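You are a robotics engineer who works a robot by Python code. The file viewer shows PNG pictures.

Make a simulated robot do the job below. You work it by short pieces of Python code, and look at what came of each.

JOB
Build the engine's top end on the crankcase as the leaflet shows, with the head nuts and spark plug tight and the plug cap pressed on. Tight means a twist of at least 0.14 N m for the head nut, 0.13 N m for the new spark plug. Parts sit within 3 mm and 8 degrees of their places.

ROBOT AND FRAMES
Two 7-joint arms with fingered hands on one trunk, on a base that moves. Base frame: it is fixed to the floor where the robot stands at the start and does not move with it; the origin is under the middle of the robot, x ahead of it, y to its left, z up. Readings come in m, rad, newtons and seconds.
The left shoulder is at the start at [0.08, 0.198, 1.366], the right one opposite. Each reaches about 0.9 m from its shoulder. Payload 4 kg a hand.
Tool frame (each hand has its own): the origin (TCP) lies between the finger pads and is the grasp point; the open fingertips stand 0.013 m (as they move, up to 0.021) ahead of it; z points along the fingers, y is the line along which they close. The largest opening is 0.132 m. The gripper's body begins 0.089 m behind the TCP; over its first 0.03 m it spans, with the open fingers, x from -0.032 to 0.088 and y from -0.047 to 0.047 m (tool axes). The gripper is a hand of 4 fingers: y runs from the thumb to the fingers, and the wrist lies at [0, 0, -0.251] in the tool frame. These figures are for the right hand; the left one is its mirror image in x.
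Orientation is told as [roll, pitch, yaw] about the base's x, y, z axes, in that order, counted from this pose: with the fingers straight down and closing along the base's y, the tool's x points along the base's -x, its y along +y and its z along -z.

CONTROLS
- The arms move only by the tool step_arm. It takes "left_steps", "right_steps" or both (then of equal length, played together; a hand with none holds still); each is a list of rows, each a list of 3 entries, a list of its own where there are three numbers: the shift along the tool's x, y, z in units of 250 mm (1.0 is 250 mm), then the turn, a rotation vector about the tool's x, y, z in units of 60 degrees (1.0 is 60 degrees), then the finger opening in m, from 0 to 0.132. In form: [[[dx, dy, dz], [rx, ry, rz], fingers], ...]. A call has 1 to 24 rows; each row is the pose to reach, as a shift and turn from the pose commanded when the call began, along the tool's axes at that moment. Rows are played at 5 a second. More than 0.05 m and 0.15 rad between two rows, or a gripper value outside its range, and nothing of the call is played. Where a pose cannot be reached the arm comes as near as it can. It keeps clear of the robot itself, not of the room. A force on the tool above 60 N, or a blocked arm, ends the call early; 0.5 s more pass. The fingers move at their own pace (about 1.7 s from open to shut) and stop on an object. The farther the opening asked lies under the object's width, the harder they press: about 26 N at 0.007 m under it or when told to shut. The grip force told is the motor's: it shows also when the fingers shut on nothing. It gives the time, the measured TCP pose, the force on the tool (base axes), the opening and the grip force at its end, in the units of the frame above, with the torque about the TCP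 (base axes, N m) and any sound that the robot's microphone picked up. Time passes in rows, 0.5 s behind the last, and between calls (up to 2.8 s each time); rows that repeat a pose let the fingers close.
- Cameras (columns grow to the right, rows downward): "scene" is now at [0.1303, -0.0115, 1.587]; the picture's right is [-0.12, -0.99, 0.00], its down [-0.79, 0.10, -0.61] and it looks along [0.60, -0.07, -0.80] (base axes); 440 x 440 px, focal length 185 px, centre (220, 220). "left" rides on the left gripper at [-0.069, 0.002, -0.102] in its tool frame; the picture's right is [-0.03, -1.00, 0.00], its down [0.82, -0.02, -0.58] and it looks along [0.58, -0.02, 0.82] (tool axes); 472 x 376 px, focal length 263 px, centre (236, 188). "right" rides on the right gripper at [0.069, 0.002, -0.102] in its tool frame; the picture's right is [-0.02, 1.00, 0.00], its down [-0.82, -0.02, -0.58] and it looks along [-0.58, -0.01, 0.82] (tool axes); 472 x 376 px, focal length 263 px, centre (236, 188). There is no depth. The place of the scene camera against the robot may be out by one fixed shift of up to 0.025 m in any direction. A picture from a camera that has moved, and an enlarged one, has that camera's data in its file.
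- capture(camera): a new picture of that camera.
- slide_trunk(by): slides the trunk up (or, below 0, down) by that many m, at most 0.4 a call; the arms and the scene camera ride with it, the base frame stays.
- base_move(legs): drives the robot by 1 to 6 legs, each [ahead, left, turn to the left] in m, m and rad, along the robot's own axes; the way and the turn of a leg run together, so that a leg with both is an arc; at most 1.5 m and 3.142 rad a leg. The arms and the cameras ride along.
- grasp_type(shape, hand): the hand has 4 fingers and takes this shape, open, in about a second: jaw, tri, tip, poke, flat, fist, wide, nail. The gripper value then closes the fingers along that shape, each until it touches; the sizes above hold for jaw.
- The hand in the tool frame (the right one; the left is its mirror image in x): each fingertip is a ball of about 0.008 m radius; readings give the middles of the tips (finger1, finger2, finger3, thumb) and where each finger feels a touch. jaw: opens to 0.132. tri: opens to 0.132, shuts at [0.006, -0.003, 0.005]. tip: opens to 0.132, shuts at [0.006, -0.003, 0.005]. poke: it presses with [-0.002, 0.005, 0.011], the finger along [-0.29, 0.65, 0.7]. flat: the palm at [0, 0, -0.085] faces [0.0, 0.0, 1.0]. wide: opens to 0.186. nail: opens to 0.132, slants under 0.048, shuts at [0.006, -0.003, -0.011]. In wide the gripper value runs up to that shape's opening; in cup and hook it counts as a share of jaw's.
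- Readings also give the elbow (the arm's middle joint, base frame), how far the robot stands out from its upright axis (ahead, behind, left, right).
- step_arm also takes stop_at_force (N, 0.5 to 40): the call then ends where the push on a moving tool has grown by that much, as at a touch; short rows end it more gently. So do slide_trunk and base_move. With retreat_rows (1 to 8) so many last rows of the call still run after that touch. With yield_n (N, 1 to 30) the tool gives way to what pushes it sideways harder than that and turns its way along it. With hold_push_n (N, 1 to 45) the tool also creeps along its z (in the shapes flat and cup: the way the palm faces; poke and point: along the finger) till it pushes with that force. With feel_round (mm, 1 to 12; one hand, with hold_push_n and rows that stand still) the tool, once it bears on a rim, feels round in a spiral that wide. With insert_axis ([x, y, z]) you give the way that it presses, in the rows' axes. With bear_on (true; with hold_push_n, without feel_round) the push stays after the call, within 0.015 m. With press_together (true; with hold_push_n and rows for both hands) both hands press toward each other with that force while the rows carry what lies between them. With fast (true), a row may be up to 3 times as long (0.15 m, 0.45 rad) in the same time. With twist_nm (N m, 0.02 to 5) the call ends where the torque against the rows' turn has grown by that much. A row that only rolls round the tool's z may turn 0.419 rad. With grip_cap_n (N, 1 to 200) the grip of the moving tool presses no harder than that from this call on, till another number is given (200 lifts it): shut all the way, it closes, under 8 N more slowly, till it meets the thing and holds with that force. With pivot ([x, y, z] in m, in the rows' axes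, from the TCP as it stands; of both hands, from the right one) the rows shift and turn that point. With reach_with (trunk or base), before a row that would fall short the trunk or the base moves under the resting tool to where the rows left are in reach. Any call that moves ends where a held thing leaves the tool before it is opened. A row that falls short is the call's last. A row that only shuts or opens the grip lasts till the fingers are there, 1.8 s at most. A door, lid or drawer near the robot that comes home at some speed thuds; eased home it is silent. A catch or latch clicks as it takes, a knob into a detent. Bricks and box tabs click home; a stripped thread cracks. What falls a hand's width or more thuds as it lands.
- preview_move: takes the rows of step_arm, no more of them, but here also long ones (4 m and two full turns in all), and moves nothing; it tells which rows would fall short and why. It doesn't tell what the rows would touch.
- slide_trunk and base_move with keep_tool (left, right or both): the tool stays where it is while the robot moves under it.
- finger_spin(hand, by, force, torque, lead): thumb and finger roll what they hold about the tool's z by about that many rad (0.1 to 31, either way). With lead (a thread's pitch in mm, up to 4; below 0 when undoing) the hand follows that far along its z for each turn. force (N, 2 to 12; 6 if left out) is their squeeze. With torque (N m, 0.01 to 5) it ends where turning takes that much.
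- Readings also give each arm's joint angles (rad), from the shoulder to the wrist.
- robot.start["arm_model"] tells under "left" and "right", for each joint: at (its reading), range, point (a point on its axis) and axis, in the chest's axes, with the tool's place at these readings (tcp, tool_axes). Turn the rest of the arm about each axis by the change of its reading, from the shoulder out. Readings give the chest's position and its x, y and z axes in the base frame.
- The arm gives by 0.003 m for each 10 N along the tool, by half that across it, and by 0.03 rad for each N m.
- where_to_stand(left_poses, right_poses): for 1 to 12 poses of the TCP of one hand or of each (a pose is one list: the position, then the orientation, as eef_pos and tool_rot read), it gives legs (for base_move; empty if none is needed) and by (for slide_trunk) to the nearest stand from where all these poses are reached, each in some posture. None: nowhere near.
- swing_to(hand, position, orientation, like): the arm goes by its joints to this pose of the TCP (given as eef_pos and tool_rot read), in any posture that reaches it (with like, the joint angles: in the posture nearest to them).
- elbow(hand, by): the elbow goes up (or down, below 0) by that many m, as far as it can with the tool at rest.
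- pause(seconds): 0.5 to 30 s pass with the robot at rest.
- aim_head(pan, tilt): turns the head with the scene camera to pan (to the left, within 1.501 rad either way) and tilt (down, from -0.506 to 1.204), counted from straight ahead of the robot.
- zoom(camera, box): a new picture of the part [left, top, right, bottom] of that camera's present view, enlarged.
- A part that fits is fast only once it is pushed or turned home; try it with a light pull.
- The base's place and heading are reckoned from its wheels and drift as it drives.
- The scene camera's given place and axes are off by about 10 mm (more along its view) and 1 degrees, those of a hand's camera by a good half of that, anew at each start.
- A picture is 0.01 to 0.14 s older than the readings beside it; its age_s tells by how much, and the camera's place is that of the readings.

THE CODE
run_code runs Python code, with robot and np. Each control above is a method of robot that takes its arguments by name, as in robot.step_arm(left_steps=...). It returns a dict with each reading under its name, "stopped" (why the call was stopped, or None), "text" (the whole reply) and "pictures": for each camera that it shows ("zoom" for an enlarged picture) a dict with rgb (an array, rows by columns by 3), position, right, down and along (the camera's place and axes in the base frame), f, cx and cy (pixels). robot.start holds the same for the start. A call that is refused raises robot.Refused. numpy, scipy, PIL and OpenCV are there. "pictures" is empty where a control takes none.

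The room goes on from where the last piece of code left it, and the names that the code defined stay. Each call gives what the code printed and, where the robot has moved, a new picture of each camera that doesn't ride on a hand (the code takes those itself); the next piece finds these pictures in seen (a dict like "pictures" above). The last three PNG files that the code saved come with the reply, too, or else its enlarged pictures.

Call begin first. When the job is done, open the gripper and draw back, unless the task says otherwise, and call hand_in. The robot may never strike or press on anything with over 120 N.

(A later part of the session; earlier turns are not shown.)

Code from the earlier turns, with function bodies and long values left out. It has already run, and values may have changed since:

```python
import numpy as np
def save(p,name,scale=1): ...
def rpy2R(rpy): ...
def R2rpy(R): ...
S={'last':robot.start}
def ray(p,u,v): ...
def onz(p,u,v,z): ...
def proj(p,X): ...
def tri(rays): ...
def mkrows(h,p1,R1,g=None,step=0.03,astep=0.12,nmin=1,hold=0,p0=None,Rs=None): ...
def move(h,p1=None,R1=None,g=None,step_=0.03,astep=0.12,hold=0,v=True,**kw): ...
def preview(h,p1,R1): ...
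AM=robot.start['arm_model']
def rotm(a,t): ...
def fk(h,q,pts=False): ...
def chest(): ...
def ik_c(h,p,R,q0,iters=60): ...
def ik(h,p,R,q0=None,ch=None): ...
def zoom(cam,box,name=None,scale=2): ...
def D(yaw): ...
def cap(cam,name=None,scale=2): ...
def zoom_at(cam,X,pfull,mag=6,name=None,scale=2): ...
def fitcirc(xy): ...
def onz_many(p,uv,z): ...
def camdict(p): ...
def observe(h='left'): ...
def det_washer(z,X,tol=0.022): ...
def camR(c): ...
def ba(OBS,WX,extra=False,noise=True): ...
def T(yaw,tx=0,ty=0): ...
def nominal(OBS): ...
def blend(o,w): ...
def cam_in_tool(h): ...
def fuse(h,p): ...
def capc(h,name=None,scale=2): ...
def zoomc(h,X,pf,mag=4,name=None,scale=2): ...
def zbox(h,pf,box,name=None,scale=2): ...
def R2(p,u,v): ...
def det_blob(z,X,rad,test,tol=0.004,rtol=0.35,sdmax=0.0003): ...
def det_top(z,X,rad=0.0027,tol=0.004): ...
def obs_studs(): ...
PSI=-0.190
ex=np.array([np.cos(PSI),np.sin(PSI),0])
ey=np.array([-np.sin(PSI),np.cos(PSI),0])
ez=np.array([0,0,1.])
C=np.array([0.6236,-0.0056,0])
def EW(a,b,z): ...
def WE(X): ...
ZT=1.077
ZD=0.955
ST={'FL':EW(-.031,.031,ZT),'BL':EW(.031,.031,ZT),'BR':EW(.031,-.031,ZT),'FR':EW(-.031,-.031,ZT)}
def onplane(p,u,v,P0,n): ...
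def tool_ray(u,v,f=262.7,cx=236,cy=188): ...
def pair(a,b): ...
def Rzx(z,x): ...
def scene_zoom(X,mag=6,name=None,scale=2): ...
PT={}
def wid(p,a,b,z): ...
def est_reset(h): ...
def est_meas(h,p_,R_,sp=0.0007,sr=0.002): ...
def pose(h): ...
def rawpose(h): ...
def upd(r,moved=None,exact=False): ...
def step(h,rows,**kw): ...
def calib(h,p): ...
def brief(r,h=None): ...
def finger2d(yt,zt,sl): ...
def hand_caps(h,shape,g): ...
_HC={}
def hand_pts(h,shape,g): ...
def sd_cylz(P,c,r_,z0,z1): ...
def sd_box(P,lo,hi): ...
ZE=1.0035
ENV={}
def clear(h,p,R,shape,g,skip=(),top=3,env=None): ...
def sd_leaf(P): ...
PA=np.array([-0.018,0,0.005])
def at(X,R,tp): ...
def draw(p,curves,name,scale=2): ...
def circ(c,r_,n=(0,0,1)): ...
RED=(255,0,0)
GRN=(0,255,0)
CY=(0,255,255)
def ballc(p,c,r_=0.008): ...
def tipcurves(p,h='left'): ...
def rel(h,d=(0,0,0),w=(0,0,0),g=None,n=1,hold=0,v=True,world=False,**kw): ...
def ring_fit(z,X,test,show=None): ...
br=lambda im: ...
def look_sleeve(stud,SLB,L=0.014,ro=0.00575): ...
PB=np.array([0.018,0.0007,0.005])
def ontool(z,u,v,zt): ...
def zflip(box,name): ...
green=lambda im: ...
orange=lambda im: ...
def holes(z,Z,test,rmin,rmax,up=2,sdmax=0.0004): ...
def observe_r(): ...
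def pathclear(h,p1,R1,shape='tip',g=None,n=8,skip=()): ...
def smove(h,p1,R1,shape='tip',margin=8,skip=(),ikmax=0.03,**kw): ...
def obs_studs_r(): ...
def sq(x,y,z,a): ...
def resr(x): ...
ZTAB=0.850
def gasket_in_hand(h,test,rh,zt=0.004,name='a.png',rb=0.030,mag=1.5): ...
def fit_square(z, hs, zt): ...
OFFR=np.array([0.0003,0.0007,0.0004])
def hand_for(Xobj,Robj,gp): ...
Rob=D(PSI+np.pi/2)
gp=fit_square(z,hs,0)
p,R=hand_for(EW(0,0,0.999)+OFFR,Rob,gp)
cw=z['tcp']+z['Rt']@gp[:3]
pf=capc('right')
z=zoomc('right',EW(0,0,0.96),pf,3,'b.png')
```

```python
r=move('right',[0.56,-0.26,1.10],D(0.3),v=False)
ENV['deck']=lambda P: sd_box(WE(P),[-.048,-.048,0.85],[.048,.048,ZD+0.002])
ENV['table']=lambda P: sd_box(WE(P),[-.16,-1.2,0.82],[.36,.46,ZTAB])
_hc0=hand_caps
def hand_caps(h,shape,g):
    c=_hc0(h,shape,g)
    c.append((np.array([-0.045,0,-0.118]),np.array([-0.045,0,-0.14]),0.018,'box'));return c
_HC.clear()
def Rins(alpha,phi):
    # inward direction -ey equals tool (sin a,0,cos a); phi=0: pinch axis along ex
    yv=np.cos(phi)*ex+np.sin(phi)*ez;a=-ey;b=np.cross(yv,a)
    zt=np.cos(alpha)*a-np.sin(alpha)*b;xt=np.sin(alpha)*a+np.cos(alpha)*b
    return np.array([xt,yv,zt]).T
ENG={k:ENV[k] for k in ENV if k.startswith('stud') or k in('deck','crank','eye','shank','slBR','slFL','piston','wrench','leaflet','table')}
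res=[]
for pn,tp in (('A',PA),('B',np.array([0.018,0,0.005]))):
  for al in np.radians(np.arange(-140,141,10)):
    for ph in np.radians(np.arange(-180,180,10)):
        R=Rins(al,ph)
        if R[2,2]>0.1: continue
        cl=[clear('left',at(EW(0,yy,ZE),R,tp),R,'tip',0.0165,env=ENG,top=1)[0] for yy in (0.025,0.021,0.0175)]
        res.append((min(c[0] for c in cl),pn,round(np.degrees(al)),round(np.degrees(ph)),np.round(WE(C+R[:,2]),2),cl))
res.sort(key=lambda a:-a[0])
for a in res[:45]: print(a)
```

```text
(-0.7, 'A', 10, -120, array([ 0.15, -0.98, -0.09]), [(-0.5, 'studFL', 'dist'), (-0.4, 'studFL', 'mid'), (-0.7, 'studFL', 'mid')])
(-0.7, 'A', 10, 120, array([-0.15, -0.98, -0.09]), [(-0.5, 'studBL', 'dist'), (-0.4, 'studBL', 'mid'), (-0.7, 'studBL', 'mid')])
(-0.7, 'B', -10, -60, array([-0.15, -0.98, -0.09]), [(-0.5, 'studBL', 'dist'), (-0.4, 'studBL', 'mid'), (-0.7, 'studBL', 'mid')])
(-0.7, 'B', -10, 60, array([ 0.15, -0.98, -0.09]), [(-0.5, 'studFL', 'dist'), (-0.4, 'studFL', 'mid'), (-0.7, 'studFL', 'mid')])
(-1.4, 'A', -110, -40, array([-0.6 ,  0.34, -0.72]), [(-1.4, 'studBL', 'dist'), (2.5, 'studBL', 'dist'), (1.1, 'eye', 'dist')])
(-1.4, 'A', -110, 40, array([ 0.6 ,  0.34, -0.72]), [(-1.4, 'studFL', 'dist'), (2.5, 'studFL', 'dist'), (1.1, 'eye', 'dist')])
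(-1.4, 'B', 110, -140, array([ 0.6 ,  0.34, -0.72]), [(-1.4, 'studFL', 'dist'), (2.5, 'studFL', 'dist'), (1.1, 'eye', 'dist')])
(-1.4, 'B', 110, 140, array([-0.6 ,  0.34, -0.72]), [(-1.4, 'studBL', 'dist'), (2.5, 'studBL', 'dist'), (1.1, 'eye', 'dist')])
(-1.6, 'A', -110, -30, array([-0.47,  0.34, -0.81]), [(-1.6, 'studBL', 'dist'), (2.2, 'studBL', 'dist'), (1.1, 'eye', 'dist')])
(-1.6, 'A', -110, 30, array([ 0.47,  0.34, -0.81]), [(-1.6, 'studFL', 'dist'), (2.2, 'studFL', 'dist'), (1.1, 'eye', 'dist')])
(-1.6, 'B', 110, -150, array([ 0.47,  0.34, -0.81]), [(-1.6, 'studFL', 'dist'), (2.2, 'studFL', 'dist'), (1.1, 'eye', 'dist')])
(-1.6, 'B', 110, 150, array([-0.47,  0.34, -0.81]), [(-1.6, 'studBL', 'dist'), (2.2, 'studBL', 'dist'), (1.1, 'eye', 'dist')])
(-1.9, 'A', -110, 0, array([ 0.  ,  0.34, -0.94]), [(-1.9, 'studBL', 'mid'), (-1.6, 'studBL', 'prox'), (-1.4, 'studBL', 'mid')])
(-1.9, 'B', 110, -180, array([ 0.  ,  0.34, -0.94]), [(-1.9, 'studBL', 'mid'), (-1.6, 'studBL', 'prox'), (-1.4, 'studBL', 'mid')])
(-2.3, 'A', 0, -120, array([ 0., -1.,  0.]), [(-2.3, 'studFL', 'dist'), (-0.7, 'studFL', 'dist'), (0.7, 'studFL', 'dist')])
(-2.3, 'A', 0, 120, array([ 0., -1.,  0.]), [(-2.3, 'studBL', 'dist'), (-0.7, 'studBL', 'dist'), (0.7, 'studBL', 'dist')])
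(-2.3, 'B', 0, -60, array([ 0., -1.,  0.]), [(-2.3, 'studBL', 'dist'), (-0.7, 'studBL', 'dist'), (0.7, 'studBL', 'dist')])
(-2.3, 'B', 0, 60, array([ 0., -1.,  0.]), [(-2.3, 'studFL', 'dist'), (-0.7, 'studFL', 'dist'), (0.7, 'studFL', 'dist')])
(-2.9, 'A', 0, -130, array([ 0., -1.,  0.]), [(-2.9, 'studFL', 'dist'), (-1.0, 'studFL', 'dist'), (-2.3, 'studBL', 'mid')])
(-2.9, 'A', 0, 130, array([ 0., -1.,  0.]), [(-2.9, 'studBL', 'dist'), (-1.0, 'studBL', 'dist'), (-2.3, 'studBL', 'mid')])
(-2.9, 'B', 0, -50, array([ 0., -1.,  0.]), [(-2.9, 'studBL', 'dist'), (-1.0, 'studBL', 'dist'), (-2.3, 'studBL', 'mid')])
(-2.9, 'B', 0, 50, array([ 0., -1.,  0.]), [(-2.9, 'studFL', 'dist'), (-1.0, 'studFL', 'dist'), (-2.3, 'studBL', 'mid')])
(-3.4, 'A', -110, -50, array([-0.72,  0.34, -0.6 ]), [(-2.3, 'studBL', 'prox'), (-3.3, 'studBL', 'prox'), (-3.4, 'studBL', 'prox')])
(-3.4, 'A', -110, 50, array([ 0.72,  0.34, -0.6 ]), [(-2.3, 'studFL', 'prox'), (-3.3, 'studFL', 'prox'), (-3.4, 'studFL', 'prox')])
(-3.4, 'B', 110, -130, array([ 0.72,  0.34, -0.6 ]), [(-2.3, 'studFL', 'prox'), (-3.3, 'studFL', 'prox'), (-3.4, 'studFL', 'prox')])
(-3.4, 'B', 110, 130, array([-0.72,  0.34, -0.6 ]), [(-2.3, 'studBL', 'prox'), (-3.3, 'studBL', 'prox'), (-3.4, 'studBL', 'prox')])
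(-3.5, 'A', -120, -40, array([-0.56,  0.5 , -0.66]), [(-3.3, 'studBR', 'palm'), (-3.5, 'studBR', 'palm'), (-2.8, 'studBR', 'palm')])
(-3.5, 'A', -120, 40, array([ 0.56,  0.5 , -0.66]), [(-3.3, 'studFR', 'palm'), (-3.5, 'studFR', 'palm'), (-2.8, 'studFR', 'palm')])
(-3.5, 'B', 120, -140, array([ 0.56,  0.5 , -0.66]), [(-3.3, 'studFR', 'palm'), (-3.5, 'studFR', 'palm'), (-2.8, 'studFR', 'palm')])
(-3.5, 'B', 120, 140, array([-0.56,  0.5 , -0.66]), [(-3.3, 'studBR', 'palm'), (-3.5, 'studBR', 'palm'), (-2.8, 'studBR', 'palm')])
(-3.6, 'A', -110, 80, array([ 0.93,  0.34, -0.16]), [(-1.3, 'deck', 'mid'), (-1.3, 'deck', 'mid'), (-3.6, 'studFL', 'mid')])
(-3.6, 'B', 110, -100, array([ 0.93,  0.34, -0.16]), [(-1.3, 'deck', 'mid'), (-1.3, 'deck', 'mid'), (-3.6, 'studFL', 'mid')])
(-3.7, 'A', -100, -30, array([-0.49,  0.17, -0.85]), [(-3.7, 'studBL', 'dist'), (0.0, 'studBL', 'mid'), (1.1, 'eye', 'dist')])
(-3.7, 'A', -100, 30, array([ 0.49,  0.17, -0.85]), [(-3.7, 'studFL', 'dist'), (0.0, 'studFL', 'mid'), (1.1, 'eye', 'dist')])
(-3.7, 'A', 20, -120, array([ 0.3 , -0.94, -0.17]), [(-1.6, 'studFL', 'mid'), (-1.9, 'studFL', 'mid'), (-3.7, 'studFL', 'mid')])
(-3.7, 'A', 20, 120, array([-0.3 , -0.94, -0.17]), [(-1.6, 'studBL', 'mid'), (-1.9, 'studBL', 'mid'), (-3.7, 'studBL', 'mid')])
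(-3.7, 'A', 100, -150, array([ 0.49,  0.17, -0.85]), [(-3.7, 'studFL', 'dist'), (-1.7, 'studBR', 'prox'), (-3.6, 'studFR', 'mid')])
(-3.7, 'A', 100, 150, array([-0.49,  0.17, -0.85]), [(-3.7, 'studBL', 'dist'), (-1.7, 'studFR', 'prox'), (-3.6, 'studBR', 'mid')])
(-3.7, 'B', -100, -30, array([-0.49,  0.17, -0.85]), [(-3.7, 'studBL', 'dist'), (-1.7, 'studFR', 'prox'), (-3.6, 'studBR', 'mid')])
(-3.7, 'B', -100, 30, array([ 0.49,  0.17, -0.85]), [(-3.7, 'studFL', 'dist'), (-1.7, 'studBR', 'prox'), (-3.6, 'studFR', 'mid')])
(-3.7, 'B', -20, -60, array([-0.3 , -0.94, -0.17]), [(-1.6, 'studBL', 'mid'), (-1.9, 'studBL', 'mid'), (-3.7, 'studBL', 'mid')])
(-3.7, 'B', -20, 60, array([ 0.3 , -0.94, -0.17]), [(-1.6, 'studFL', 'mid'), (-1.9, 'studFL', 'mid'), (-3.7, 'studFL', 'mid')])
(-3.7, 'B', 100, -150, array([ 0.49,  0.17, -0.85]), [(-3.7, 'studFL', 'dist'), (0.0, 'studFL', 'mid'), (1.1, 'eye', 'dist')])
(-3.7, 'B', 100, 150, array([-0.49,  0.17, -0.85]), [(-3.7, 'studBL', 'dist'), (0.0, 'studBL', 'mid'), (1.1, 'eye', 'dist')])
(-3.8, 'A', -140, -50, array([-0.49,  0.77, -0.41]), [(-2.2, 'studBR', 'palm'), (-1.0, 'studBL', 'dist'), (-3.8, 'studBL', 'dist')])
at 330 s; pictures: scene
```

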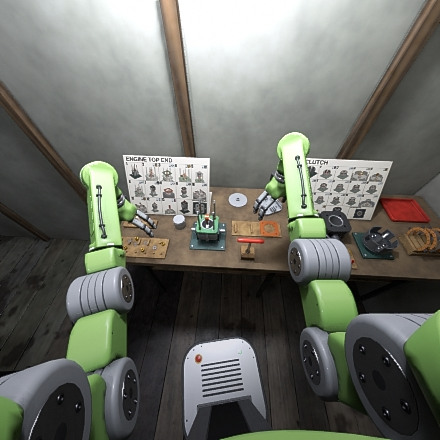

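```python
def hand_pts_slim(shape,g):
    P,Rr,N=hand_pts('left',shape,g);Rr=Rr.copy()
    Rr[np.array([n=='mid' for n in N])]=0.009;return P,Rr,N
def cl_multi(R,tp,pts,shape,g,env=ENG):
    P,Rr,N=hand_pts_slim(shape,g);W=np.concatenate([P@R.T+at(X,R,tp) for X in pts]);RR=np.tile(Rr,len(pts));best=(1e9,)
    for k,f in env.items():
        d=f(W)-RR;i=np.argmin(d)
        if d[i]*1000<best[0]: best=(round(float(d[i]*1000),1),k,N[i%len(P)],int(i//len(P)))
    return best
ENS={k:ENV[k] for k in ENV if k.startswith('stud') or k in('deck','eye','slBR','slFL')}
res=[]
for shape,tp in (('tip',np.array([0.018,0,0.005])),('nail',np.array([0.018,0,-0.011]))):
  for al in np.radians(np.arange(-130,131,4)):
    for ph in np.radians(np.arange(-180,180,4)):
        R=Rins(al,ph)
        if R[2,2]>0.15 or R[:,2]@ex<-0.02: continue
        c=cl_multi(R,tp,[EW(0,yy,ZE) for yy in (0.024,0.021,0.018)],shape,0.0165,ENS)
        if c[0]>-1.5:
            side=cl_multi(R,tp,[EW(0,yy,ZE) for yy in np.arange(0.024,0.06,0.003)],shape,0.0165,ENS)
            up=cl_multi(R,tp,[EW(0,0.024,ZE+dz) for dz in np.arange(0,0.13,0.008)],shape,0.0165,ENS)
            res.append((c,shape,round(np.degrees(al)),round(np.degrees(ph)),np.round(WE(C+R[:,2]),2),'side',side[0],'up',up[0]))
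res.sort(key=lambda a:-a[0][0])
for a in res[:50]: print(a)
```

```text
((0.6, 'studFL', 'dist', 0), 'tip', 114, -136, array([ 0.63,  0.41, -0.66]), 'side', -10.8, 'up', 0.6)
((0.4, 'studFL', 'dist', 0), 'tip', 114, -140, array([ 0.59,  0.41, -0.7 ]), 'side', -11.0, 'up', 0.4)
((0.3, 'studFL', 'dist', 0), 'tip', 114, -144, array([ 0.54,  0.41, -0.74]), 'side', -10.8, 'up', 0.3)
((0.1, 'studFL', 'dist', 0), 'tip', 114, -148, array([ 0.48,  0.41, -0.77]), 'side', -10.6, 'up', 0.1)
((-0.1, 'studFL', 'mid', 2), 'tip', 106, -100, array([ 0.95,  0.28, -0.17]), 'side', -12.0, 'up', -0.1)
((-0.2, 'studFL', 'dist', 0), 'tip', -10, 60, array([ 0.15, -0.98, -0.09]), 'side', -4.1, 'up', -0.2)
((-0.3, 'studFL', 'mid', 2), 'tip', -6, 56, array([ 0.09, -0.99, -0.06]), 'side', -4.1, 'up', 0.1)
((-0.3, 'studFL', 'dist', 0), 'tip', 110, -136, array([ 0.65,  0.34, -0.68]), 'side', -11.7, 'up', -0.3)
((-0.4, 'studFL', 'dist', 0), 'tip', 110, -140, array([ 0.6 ,  0.34, -0.72]), 'side', -11.6, 'up', -0.4)
((-0.4, 'studFR', 'palm', 2), 'tip', 114, -152, array([ 0.43,  0.41, -0.81]), 'side', -10.4, 'up', 0.0)
((-0.5, 'studFL', 'dist', 0), 'tip', 110, -144, array([ 0.55,  0.34, -0.76]), 'side', -11.1, 'up', -0.5)
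((-0.6, 'studFL', 'dist', 0), 'tip', 110, -148, array([ 0.5 ,  0.34, -0.8 ]), 'side', -10.8, 'up', -0.6)
((-0.7, 'studFL', 'dist', 0), 'tip', 110, -152, array([ 0.44,  0.34, -0.83]), 'side', -10.6, 'up', -0.7)
((-0.8, 'studFL', 'mid', 2), 'tip', -14, 60, array([ 0.21, -0.97, -0.12]), 'side', -4.6, 'up', -0.1)
((-0.8, 'studFL', 'dist', 0), 'tip', -6, 60, array([ 0.09, -0.99, -0.05]), 'side', -3.8, 'up', -0.8)
((-1.1, 'studFL', 'dist', 0), 'tip', -2, 56, array([ 0.03, -1.  , -0.02]), 'side', -4.1, 'up', -1.1)
((-1.1, 'studFL', 'dist', 0), 'tip', 106, -136, array([ 0.67,  0.28, -0.69]), 'side', -11.1, 'up', -1.1)
((-1.2, 'studFL', 'mid', 0), 'tip', 102, -104, array([ 0.95,  0.21, -0.24]), 'side', -12.0, 'up', -1.2)
((-1.2, 'studFL', 'mid', 2), 'tip', 106, -104, array([ 0.93,  0.28, -0.23]), 'side', -11.5, 'up', 0.3)
((-1.3, 'studFL', 'mid', 2), 'tip', -10, 56, array([ 0.14, -0.98, -0.1 ]), 'side', -4.4, 'up', 1.5)
((-1.3, 'studFL', 'dist', 0), 'tip', 106, -140, array([ 0.62,  0.28, -0.74]), 'side', -10.9, 'up', -1.3)
((-1.3, 'studFL', 'prox', 0), 'tip', 114, -132, array([ 0.68,  0.41, -0.61]), 'side', -11.0, 'up', -1.3)
((-1.4, 'studFL', 'dist', 0), 'tip', 106, -144, array([ 0.57,  0.28, -0.78]), 'side', -10.6, 'up', -1.4)
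((-1.4, 'studFR', 'prox', 2), 'tip', 118, -136, array([ 0.61,  0.47, -0.64]), 'side', -10.8, 'up', 0.5)
at 330 s; pictures: none, as the robot has not moved
```

```python
def hand_pts_slim(shape,g):
    P,Rr,N=hand_pts('left',shape,g);Rr=Rr.copy();N_=np.array(N)
    Rr[N_=='mid']=0.0085;Rr[N_=='prox']=0.010
    return P,Rr,[n+('B' if p[0]>0.005 else 'A') if n in('dist','mid','prox') else n for n,p in zip(N,P)]
tpB=np.array([0.018,0,0.005])
def iks(h,p,R,n=12,seed=0):
    rng=np.random.default_rng(seed);lo,hi=np.array(AM[h]['range']).T;out=[]
    for k in range(n):
        q0=np.array(S['last'][h+'_joint angles']) if k==0 else lo+(hi-lo)*rng.random(7)
        q,e=ik(h,p,R,q0)
        if e<1e-3: out.append(q)
    return out
for fam,als,phs in (('side45',range(30,62,2),range(64,120,4)),('side45n',range(30,62,2),range(-120,-60,4)),('axial',range(-16,12,2),range(48,70,2)),('top',range(100,124,2),range(-180,-124,4))):
    for ys in ([0.024,0.021,0.0175],[0.0235,0.021,0.019],[0.024,0.022,0.0205]):
        best=[]
        for al in als:
            for ph in phs:
                R=Rins(np.radians(al),np.radians(ph));c=cl_multi(R,tpB,[EW(0,yy,ZE) for yy in ys],'tip',0.0165,ENS);best.append((c,al,ph))
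        best.sort(key=lambda a:-a[0][0]);c,al,ph=best[0];R=Rins(np.radians(al),np.radians(ph))
        print(fam,ys,best[0],np.round(WE(C+R[:,2]),2),[cl_multi(R,tpB,[EW(0,yy,ZE)],'tip',0.0165,ENS)[:3] for yy in ys])
    print('   ik',[np.round(q,2) for q in iks('left',at(EW(0,0.02,ZE),R,tpB),R)[:2]])
```

```text
side45 [0.024, 0.021, 0.0175] ((-2.3, 'studFL', 'distA', 2), 40, 100) [-0.63 -0.77 -0.11] [(1.8, 'deck', 'midB'), (0.4, 'studBL', 'midB'), (-2.3, 'studFL', 'distA')]
side45 [0.0235, 0.021, 0.019] ((-1.0, 'studBL', 'midB', 2), 40, 100) [-0.63 -0.77 -0.11] [(1.6, 'deck', 'midB'), (0.4, 'studBL', 'midB'), (-1.0, 'studBL', 'midB')]
side45 [0.024, 0.022, 0.0205] ((0.0, 'studBL', 'midB', 2), 40, 100) [-0.63 -0.77 -0.11] [(1.8, 'deck', 'midB'), (0.9, 'deck', 'midB'), (0.0, 'studBL', 'midB')]
   ik []
side45n [0.024, 0.021, 0.0175] ((-3.3, 'studBL', 'distA', 2), 38, -100) [ 0.61 -0.79 -0.11] [(1.9, 'slFL', 'midB'), (-0.3, 'slFL', 'midB'), (-3.3, 'studBL', 'distA')]
side45n [0.0235, 0.021, 0.019] ((-1.8, 'studBL', 'distA', 2), 38, -100) [ 0.61 -0.79 -0.11] [(1.5, 'slFL', 'midB'), (-0.3, 'slFL', 'midB'), (-1.8, 'studBL', 'distA')]
side45n [0.024, 0.022, 0.0205] ((-0.7, 'slFL', 'midB', 2), 38, -100) [ 0.61 -0.79 -0.11] [(1.9, 'slFL', 'midB'), (0.4, 'slFL', 'midB'), (-0.7, 'slFL', 'midB')]
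   ik [array([ 0.12,  0.17,  0.87,  0.08, -1.93,  1.44, -2.29]), array([ 0.12,  0.32,  0.12,  0.96, -2.03,  1.43, -1.99])]
axial [0.024, 0.021, 0.0175] ((0.3, 'studFL', 'midB', 2), -8, 58) [ 0.12 -0.99 -0.07] [(0.8, 'studFL', 'distA'), (1.7, 'studFL', 'midB'), (0.3, 'studFL', 'midB')]
axial [0.0235, 0.021, 0.019] ((0.8, 'studFL', 'midB', 2), -8, 58) [ 0.12 -0.99 -0.07] [(1.0, 'studFL', 'distA'), (1.7, 'studFL', 'midB'), (0.8, 'studFL', 'midB')]
axial [0.024, 0.022, 0.0205] ((1.0, 'studFL', 'midB', 2), -10, 58) [ 0.15 -0.98 -0.09] [(1.2, 'studFL', 'distA'), (1.8, 'studFL', 'midB'), (1.0, 'studFL', 'midB')]
   ik []
top [0.024, 0.021, 0.0175] ((0.9, 'studFR', 'proxB', 2), 116, -136) [ 0.62  0.44 -0.65] [(1.0, 'studFL', 'distB'), (2.1, 'studFR', 'palm'), (0.9, 'studFR', 'proxB')]
top [0.0235, 0.021, 0.019] ((1.5, 'studFL', 'distB', 0), 116, -136) [ 0.62  0.44 -0.65] [(1.5, 'studFL', 'distB'), (2.1, 'studFR', 'palm'), (1.7, 'studFR', 'palm')]
top [0.024, 0.022, 0.0205] ((1.0, 'studFL', 'distB', 0), 116, -136) [ 0.62  0.44 -0.65] [(1.0, 'studFL', 'distB'), (2.4, 'studFR', 'palm'), (2.0, 'studFR', 'palm')]
   ik [array([-0.59,  0.  ,  0.68,  1.12, -0.26, -1.58, -2.08]), array([-0.59, -0.14,  1.08,  0.74, -0.33, -1.47, -2.04])]
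at 330 s; pictures: none, as the robot has not moved
```

```python
def arm_clear(h,q,ch):
    c,Rc=ch;pos,Rt,P,A=fk(h,q,True);P=P@Rc.T+c
    segs=[(P[1],P[2],0.07),(P[2],P[3],0.07),(P[3],P[4],0.065),(P[4],P[5],0.055)];best=(1e9,)
    for i,(a,b,rr) in enumerate(segs):
        W=a+np.linspace(0,1,12)[:,None]*(b-a)
        for k,f in ENV.items():
            d=(f(W)-rr).min()
            if d*1000<best[0]: best=(round(float(d*1000)),k,i)
    return best
def iks(h,p,R,chz=None,n=10,seed=0):
    rng=np.random.default_rng(seed);lo,hi=np.array(AM[h]['range']).T;out=[]
    c,Rc=chest()
    if chz is not None: c=np.r_[c[:2],chz]
    for k in range(n):
        q0=np.array(S['last'][h+'_joint angles']) if k==0 else lo+(hi-lo)*rng.random(7)
        q,e=ik(h,p,R,q0,(c,Rc))
        if e<1e-3: out.append((np.round(q,2),arm_clear(h,q,(c,Rc))))
    return out
Rb=Rins(np.radians(-8),np.radians(58))
tR,RCr=cam_in_tool('right')
Rw=Rzx(0.707*ey-0.707*ez,-ey-ez);pw=EW(0,-0.25,ZE)-Rw@tR;print(pw,clear('right',pw,Rw,'jaw',0.06))
for chz in (1.40,1.33,1.27,1.2):
    print(chz,'L',iks('left',at(EW(0,0.018,ZE),Rb,tpB),Rb,chz)[:3])
    print('    Lup',iks('left',at(EW(0,0.02,1.13),Rb,tpB),Rb,chz)[:2])
    print('    R',iks('right',pw,Rw,chz)[:2])
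for al in (-6,-8,-10,-12):
    out=[]
    for yy in (0.026,0.024,0.022,0.02,0.018,0.0165):
        b=max([(cl_multi(Rins(np.radians(al),np.radians(ph)),tpB,[EW(0,yy,ZE)],'tip',0.0165,ENS)[:3],ph) for ph in range(46,76,2)]);out.append((b[0][0],b[1]))
    print(al,out)
```

```text
[ 0.6005 -0.138   0.9791] [(17.4, 'wrench', 'mid'), (68.8, 'deck', 'dist'), (69.3, 'crank', 'dist')]
1.4 L []
    Lup [(array([ 0.13,  0.55,  0.75,  0.09,  2.23, -2.19, -0.44]), (191, 'studFL', 3))]
    R [(array([ 0.23,  0.19,  0.81,  0.63,  1.46, -2.01, -2.46]), (126, 'wrench', 3)), (array([ 0.23,  0.15,  1.01,  0.38,  1.41, -1.93, -2.56]), (135, 'wrench', 3))]
1.33 L [(array([ 0.13,  0.7 ,  0.45,  0.09,  2.18, -2.15, -0.62]), (75, 'block', 3)), (array([ 0.13,  0.72,  0.46,  0.04,  2.18, -2.15, -0.65]), (75, 'block', 3))]
    Lup [(array([ 0.13,  0.49,  0.99,  0.08,  2.28, -2.21, -0.27]), (188, 'studFL', 3))]
    R [(array([ 0.23,  0.15,  1.01,  0.62,  1.56, -2.17, -2.26]), (109, 'wrench', 3)), (array([ 0.23,  0.13,  1.11,  0.5 ,  1.53, -2.13, -2.32]), (114, 'wrench', 3))]
1.27 L [(array([ 0.13,  0.54,  0.77,  0.09,  2.23, -2.19, -0.43]), (75, 'block', 3))]
    Lup [(array([ 0.13,  0.48,  1.05,  0.2 ,  2.32, -2.23, -0.08]), (184, 'studFL', 3))]
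    R [(array([ 0.23,  0.15,  1.17,  0.57,  1.65, -2.29, -2.11]), (94, 'wrench', 2)), (array([ 0.23,  0.17,  1.11,  0.64,  1.68, -2.32, -2.07]), (90, 'wrench', 2))]
1.2 L [(array([ 0.13,  0.48,  1.  ,  0.08,  2.28, -2.21, -0.26]), (75, 'block', 3))]
    Lup [(array([ 0.13,  0.54,  1.03,  0.35,  2.37, -2.24,  0.12]), (180, 'studFL', 3))]
    R [(array([ 0.23,  0.22,  1.32,  0.45,  1.77, -2.42, -1.94]), (76, 'wrench', 2)), (array([ 0.23,  0.22,  1.26,  0.53,  1.8 , -2.46, -1.89]), (71, 'wrench', 2))]
-6 [(-0.7, 58), (0.2, 58), (1.2, 58), (1.7, 58), (1.2, 60), (0.2, 60)]
-8 [(-0.1, 58), (0.8, 58), (1.5, 56), (1.2, 58), (1.3, 60), (0.2, 60)]
-10 [(0.5, 58), (1.5, 56), (1.8, 58), (0.9, 60), (0.8, 60), (0.2, 60)]
-12 [(1.0, 56), (1.9, 56), (1.3, 58), (0.7, 60), (0.3, 60), (-0.4, 60)]
at 330 s; pictures: none, as the robot has not moved
```

```python
r=smove('right',[0.62,-0.28,1.11],D(1.38),'jaw',g=0.06,v=False)
r=move('left',[0.57,0.30,1.09],D(2.95),v=False)
print(S['last']['chest position'])
r=upd(robot.slide_trunk(by=1.27-S['last']['chest position'][2]),'both');brief(r);print(r['chest position'])
r=smove('right',[0.615,-0.22,1.0],Rw,'jaw',v=False)
r=smove('right',pw,Rw,'jaw');print(r['chest position'])
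pf=capc('right','b.png');z=zoomc('right',EW(0,0,ZE),pf,6)
draw(z,[(circ(EW(0,-0.009,ZE)+OFFR,0.0096,ey),GRN),(circ(EW(0,-0.009,ZE)+OFFR,0.013,ey),GRN),(circ(EW(0,0.009,ZE)+OFFR,0.0096,ey),CY)],'a.png');ZEYE=z;print(WE(z['position']))
```

```text
[0.004, 0.0, 1.4104]
left est [0.5704 0.2996 0.9545] rpy [-0.001 -0.001  2.953] F [0.4, 0.3, 0.7] T [-0.01, -0.03, 0.01] w 0.1294 gf 0.1 q [0.208, 0.175, 1.292, 0.482, 1.009, -2.529, -0.958]
right est [ 0.6197 -0.2797  0.9691] rpy [0.002 0.002 1.385] F [0.8, 0.0, -0.9] T [0.01, 0.01, -0.02] w 0.0605 gf 0.1 q [0.148, 0.475, 0.951, 0.543, 1.047, -2.581, -2.054]
[0.004, -0.0012, 1.2757]
right est [ 0.6005 -0.1377  0.9788] rpy [-0.    -0.786  1.38 ] F [-0.2, 0.0, -0.1] T [-0.01, 0.0, 0.03] w 0.0605 gf 0.0 q [0.23, 0.141, 1.168, 0.571, 1.639, -2.278, -2.124]
[0.0039, -0.0014, 1.2757]
[-0.0002 -0.2494  1.0031]
at 340 s; pictures: scene, b.png, a.png
```

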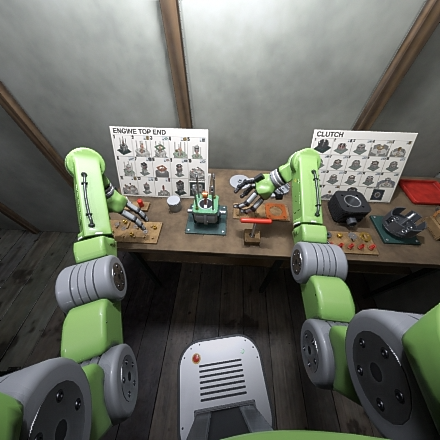

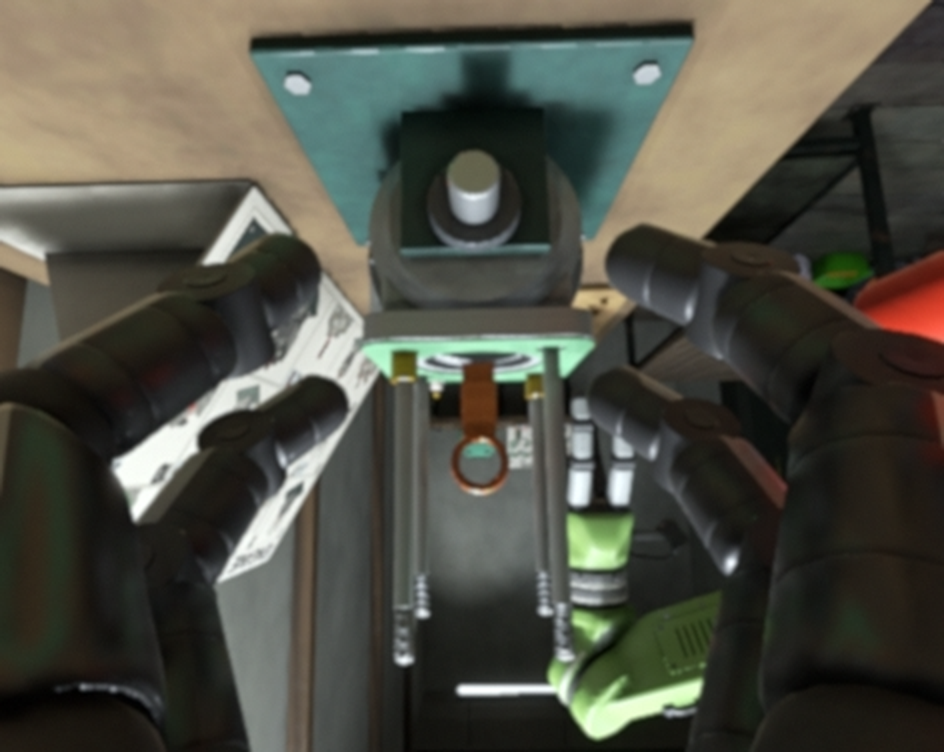

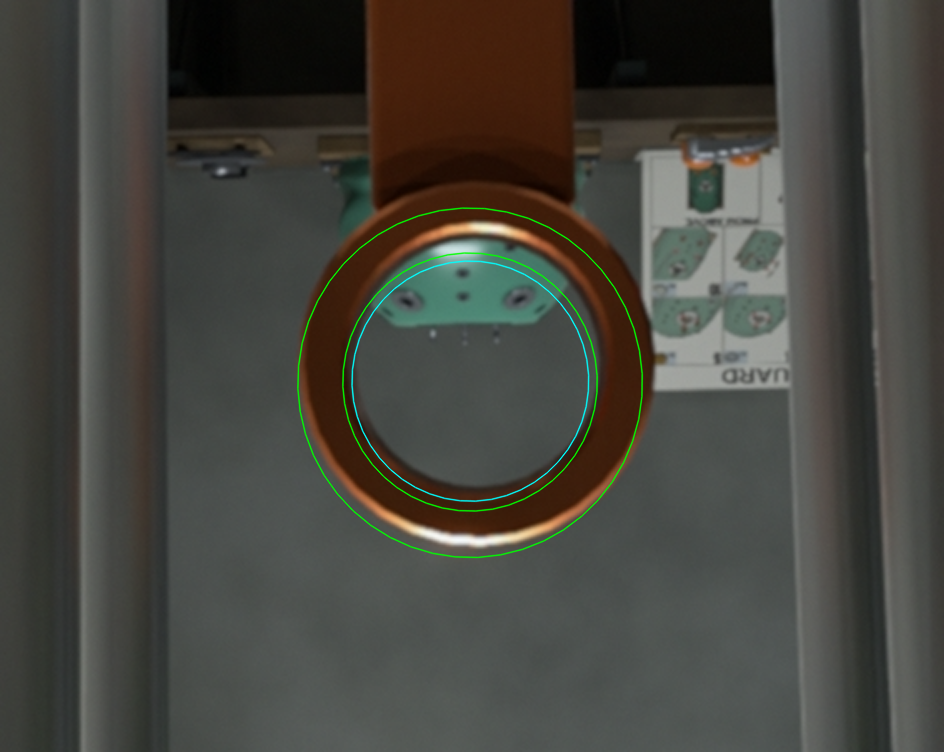

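```python
print(ZEYE['f'])
Rp=T(2.95,0,np.radians(10));print('down in tool',Rp.T@[0,0,-1])
r=smove('left',at(PT['brg']+[0,0,0.03],Rp,PB),Rp,g=0.028,margin=5)
pf=capc('left');z=zoomc('left',PT['brg']-[0,0,0.008],pf,5)
draw(z,[(circ(PT['brg'],0.0093),RED),(circ(PT['brg']-[0,0,0.018],0.0093),RED)],'a.png');BZ=z
```

```text
1575.3
down in tool [-0.1736  0.      0.9848]
left est [0.5925 0.4335 0.9067] rpy [0.002 0.175 2.948] F [-0.7, 0.3, 0.2] T [0.0, -0.04, 0.0] w 0.0505 gf 0.0 q [0.483, 0.33, 0.908, 0.642, 0.873, -2.168, -1.466]
at 342 s; pictures: scene, a.png
```

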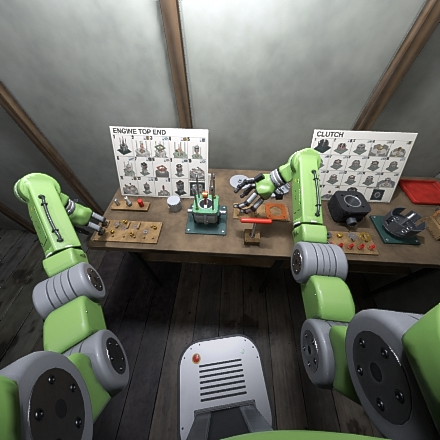

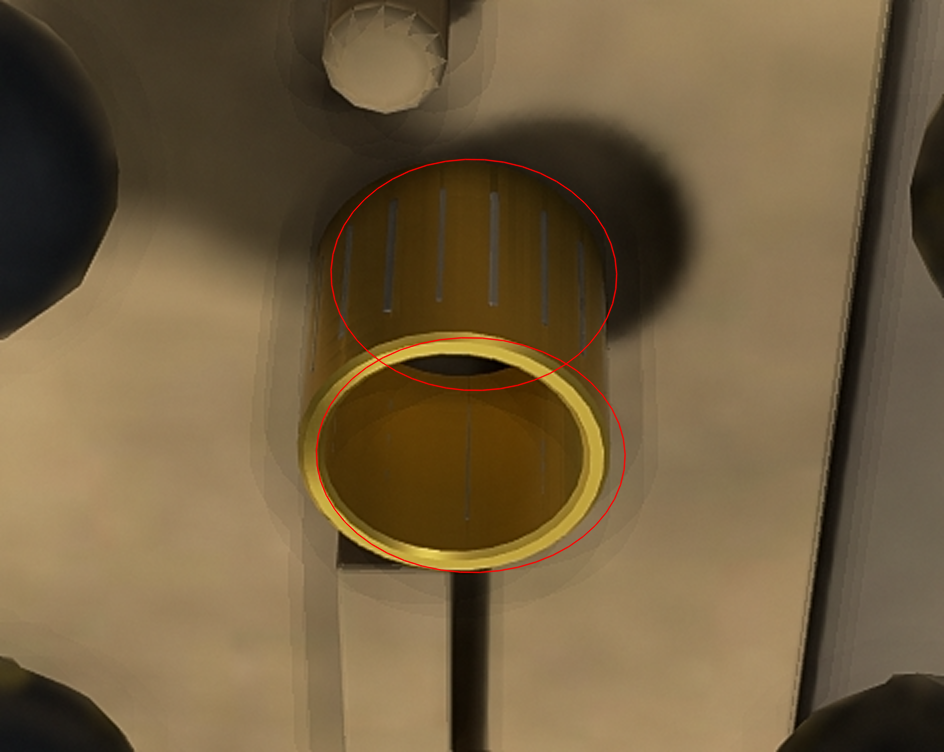

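```python
Xb=onz(z,454/2,452/2,0.875);print(Xb)
Rp=T(2.95,0,np.radians(8))
print(clear('left',at(Xb-[0,0,0.003],Rp,PB),Rp,'tip',0.025,top=6))
r=move('left',at(Xb+[0,0,0.012],Rp,PB),Rp,g=0.025,step_=0.006,hold=2)
r=move('left',at(Xb+[0,0,0.000],Rp,PB),Rp,step_=0.004,v=False)
r=rel('left',[0,0,-0.006],n=8,world=True,stop_at_force=2)
pf=capc('left');z=zoomc('left',Xb-[0,0,0.004],pf,4)
draw(z,[(circ(Xb,0.0094),RED),(circ(Xb-[0,0,0.018],0.0094),RED),(ballc(z,z['tcp']+z['Rt']@PB,0.0005),GRN)]+tipcurves(z),'a.png');print(z['tcp']+z['Rt']@PB)
```

```text
[0.6094 0.4287 0.875 ]
[(2.0, 'board', 'dist'), (2.8, 'n3', 'dist'), (2.9, 'brg', 'dist'), (5.9, 'peg5', 'dist'), (9.0, 'table', 'dist'), (15.4, 'rail3', 'dist')]
left est [0.5911 0.4332 0.8893] rpy [-0.001  0.141  2.951] F [0.4, 0.2, -0.5] T [-0.01, -0.01, 0.02] w 0.0246 gf 0.0 q [0.473, 0.347, 0.866, 0.63, 0.826, -2.138, -1.473]
  | left_mean force: [0.15, 0.06, -0.06]
  | right_mean force: [-0.36, -0.35, 0.2]
left est [0.5907 0.4326 0.8752] rpy [-0.001  0.142  2.946] F [-0.9, 0.6, 1.0] T [-0.02, -0.02, 0.0] w 0.0254 gf 0.0 q [0.471, 0.353, 0.829, 0.632, 0.803, -2.098, -1.506]
STOPPED: stopped in row 6 (left hand): the force on the tool changed by as much as was asked; the commanded pose now lies on the row's line, as far along as the tool got
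  | stopped in row 6 (left hand): the force on the tool changed by as much as was asked; the commanded pose now lies on the row's line, as far along as the tool got
[0.6092 0.4285 0.873 ]
at 346 s; pictures: scene, a.png
```

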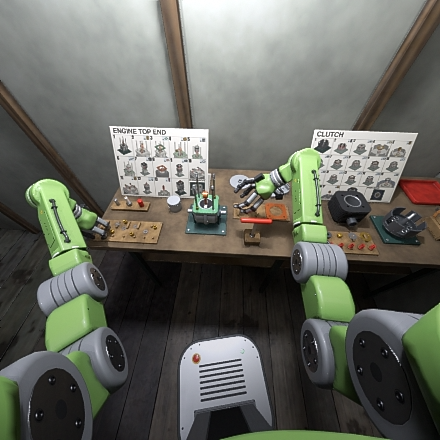

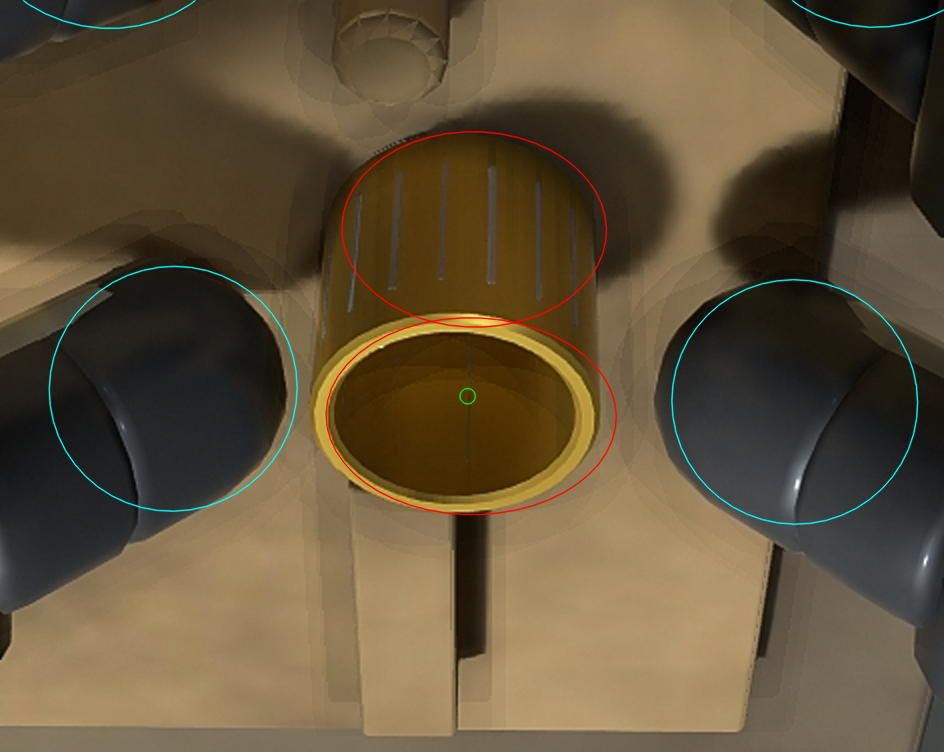

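```python
r=rel('left',[-0.0003,0.001,0.0],w=[0,-0.02,0],pivot=[-0.018,0,0.005],hold=1)
r=rel('left',g=0.0155,hold=5,grip_cap_n=5);print(r['left_fingertips'])
def look_brg(name='a.png',ax=None,d=0.0026):
    pf=capc('left');c=pf['tcp']+pf['Rt']@PB;z=zoomc('left',c,pf,4)
    a=pf['Rt']@(np.array([-np.sin(0.12),0,np.cos(0.12)]) if ax is None else ax)
    draw(z,[(circ(c-a*d,0.0094,a),RED),(circ(c+a*(0.018-d),0.0094,a),RED),(ballc(z,c,0.0005),GRN)],name);return z
z=look_brg('b.png')
if not r['stopped']:
    r=rel('left',[0,0,0.012],n=6,world=True,hold=1);z=look_brg()
```

```text
left est [0.5907 0.432  0.875 ] rpy [-0.001  0.121  2.946] F [-0.2, 0.6, -1.0] T [0.0, 0.02, 0.02] w 0.0255 gf 0.1 q [0.466, 0.372, 0.822, 0.613, 0.799, -2.108, -1.496]
left est [0.5906 0.432  0.8752] rpy [-0.001  0.121  2.947] F [-0.1, 0.7, 0.2] T [-0.01, -0.03, 0.0] w 0.0149 gf 0.0 q [0.466, 0.37, 0.822, 0.614, 0.799, -2.108, -1.496]
  | left_mean force: [0.02, 0.02, 0.07]
  | left_touch: [-, [0.0192, 0.0088, 0.0059], [0.018, -0.0087, 0.0063], -]
  | right_mean force: [0.03, -0.07, -0.09]
[[-0.0182, 0.0148, 0.005], [0.0179, 0.0163, 0.0062], [0.018, -0.016, 0.0058], [-0.0188, -0.0172, 0.0052]]
left est [0.5912 0.4322 0.8871] rpy [-0.001  0.121  2.947] F [-0.5, 0.8, 0.4] T [0.0, 0.01, 0.03] w 0.0153 gf 0.0 q [0.468, 0.37, 0.852, 0.606, 0.82, -2.142, -1.475]
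  | left_touch: [-, [0.0187, 0.0093, 0.0039], [0.0178, -0.009, 0.0046], -]
at 350 s; pictures: scene, b.png, a.png
```

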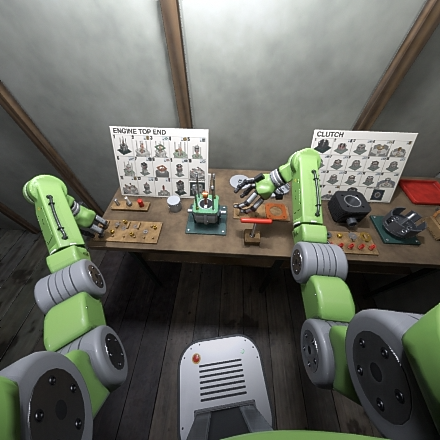

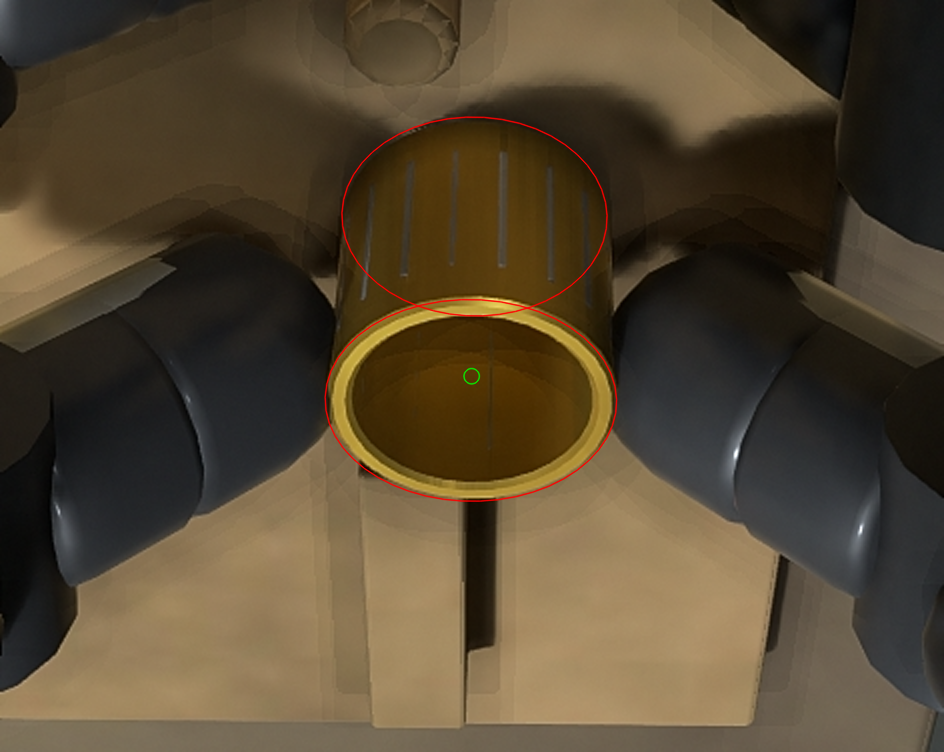

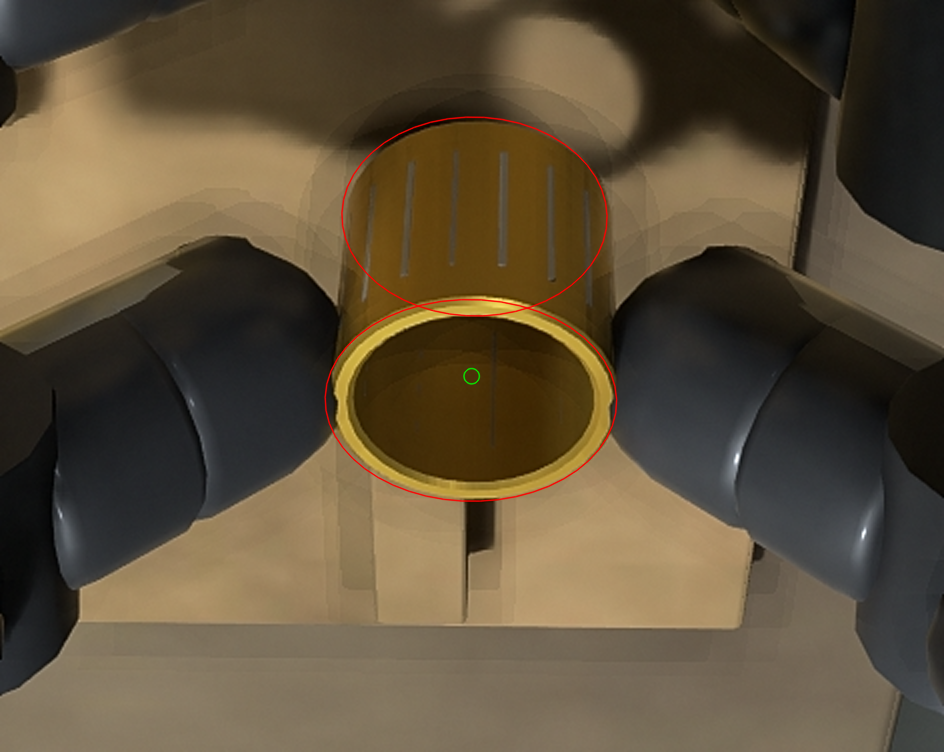

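```python
del ENV['brg']
Rb=Rins(np.radians(-9),np.radians(58))
r=move('left',at([0.60,0.40,0.93],Rp,PB),Rp,step_=0.01,v=False)
pm=at(EW(-0.05,0.13,0.96),Rb,PB)
print(pathclear('left',pm,Rb))
r=smove('left',pm,Rb,step_=0.012,astep=0.05)
z=look_brg('b.png')
r=upd(robot.pause(seconds=4));brief(r,'left');z=look_brg()
```

```text
((46.6, 'n1', 'prox'), np.float64(0.0002))
left est [0.5831 0.1362 0.969 ] rpy [ 1.472 -0.551  3.138] F [0.9, 0.4, 0.0] T [-0.04, 0.01, -0.02] w 0.0153 gf 0.0 q [0.351, 0.548, 0.763, 0.017, 2.381, -2.524, -0.314]
  | left_touch: [-, [0.0193, 0.01, 0.0051], [0.0181, -0.0089, 0.0048], -]
left est [0.5828 0.1363 0.9692] rpy [ 1.471 -0.551  3.139] F [0.0, -0.3, 0.0] T [0.01, 0.02, 0.04] w 0.0161 gf 0.0 q [0.351, 0.548, 0.763, 0.017, 2.381, -2.524, -0.314]
  | left_mean force: [0.09, -0.02, -0.04]
  | left_touch: [-, [0.0191, 0.0086, 0.0058], [0.0185, -0.0083, 0.0052], -]
  | right_mean force: [0.15, 0.08, 0.01]
at 363 s; pictures: scene, b.png, a.png
```

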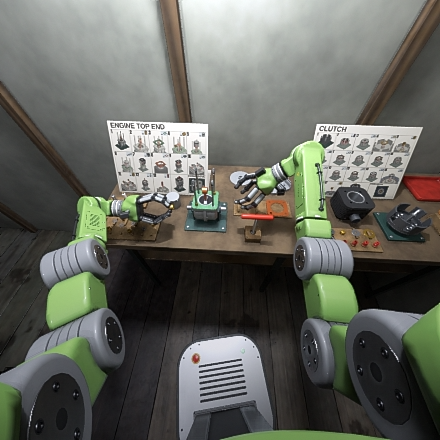

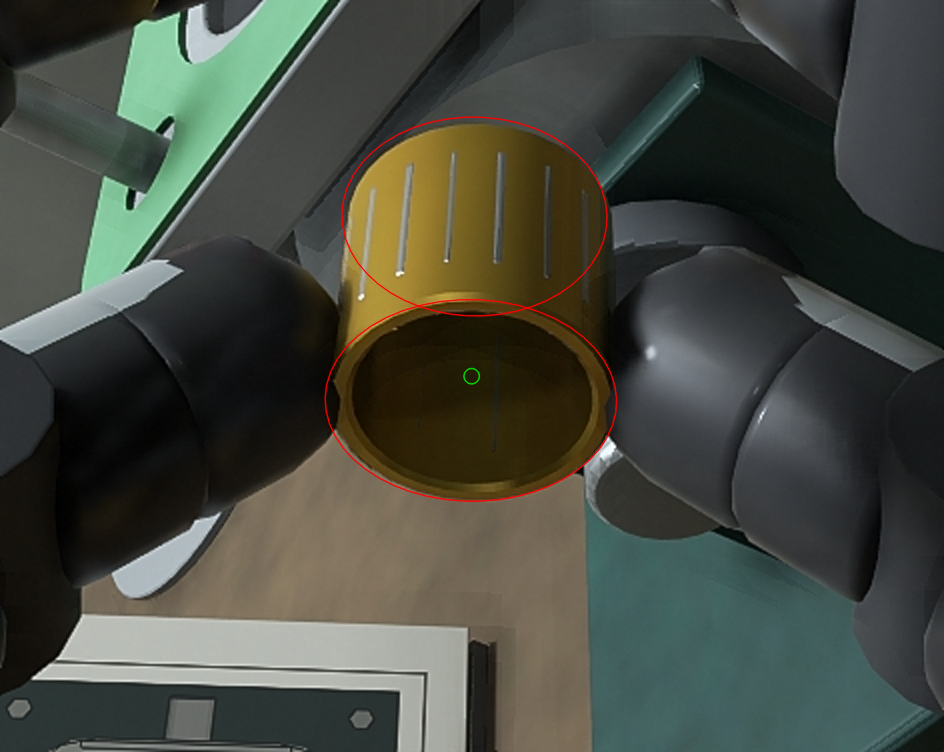

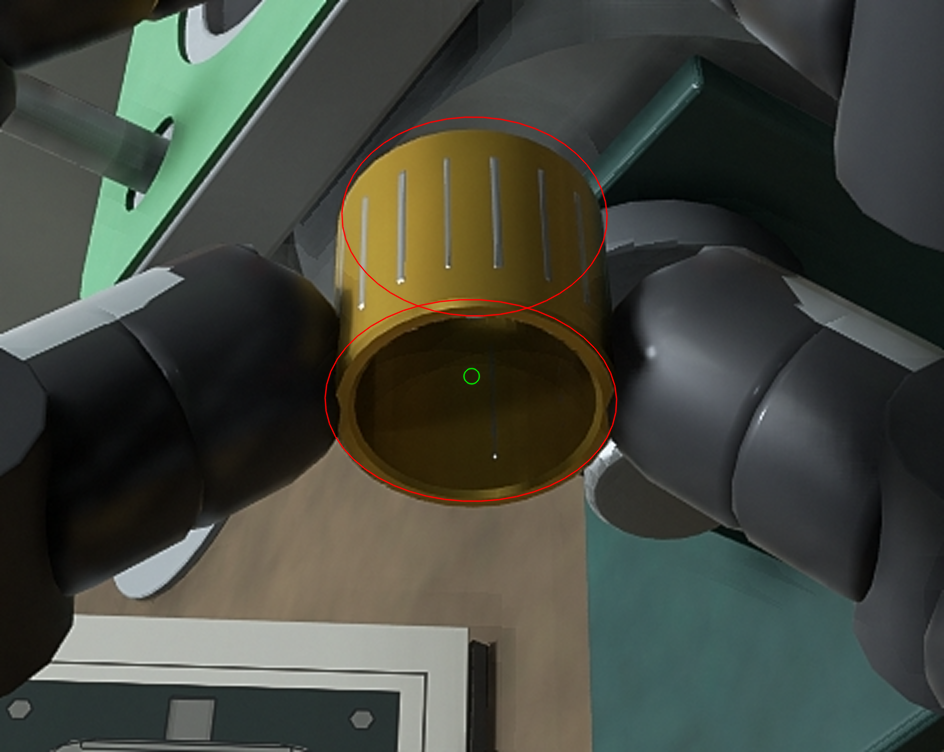

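```python
Rb=Rins(np.radians(-9),np.radians(57.5))
print([ (round(dz,3),cl_multi(Rb,tpB,[EW(0,0.0215,ZE+dz)],'tip',0.0155,ENS)[:3]) for dz in (0.13,0.11,0.09,0.07,0.05,0.03)])
print(cl_multi(Rb,tpB,[EW(0,yy,1.125) for yy in np.arange(0.02,0.1,0.005)],'tip',0.0155,ENS))
r=smove('left',at(EW(-0.01,0.10,1.125),Rb,PB),Rb,step_=0.02,v=False)
r=move('left',at(EW(0,0.0215,1.122),Rb,PB),Rb,step_=0.015,v=False)
r=move('left',at(EW(0,0.0215,1.04),Rb,PB),Rb,step_=0.005,stop_at_force=2.5)
def look_r(X=None,mag=3,name='a.png',curves=[]):
    pf=capc('right');z=zoomc('right',EW(0,0,ZE+0.02) if X is None else X,pf,mag);draw(z,curves,name);return z
c=pose('left')[0]+pose('left')[1]@PB;print(WE(c))
zr=look_r(curves=[(circ(c-ey*0.0154,0.0094,ey),RED)])
z=look_brg('b.png');capc('left','c.png');
```

```text
[(0.13, (23.5, 'studFL', 'midB')), (0.11, (7.0, 'studFL', 'midB')), (0.09, (1.8, 'studFL', 'midB')), (0.07, (1.8, 'studFL', 'midB')), (0.05, (1.8, 'studFL', 'midB')), (0.03, (1.8, 'studFL', 'midB'))]
(15.4, 'studFL', 'midB', 0)
left est [0.6123 0.02   1.0492] rpy [ 1.472 -0.56   3.137] F [0.3, -0.3, -0.8] T [-0.01, 0.0, 0.03] w 0.016 gf 0.0 q [0.133, 0.442, 0.972, 0.15, 2.258, -2.192, -0.262]
  | left_touch: [-, [0.0192, 0.0092, 0.0043], [0.0173, -0.009, 0.0052], -]
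[0.0001 0.0209 1.0398]
at 371 s; pictures: scene, a.png, b.png, c.png
```

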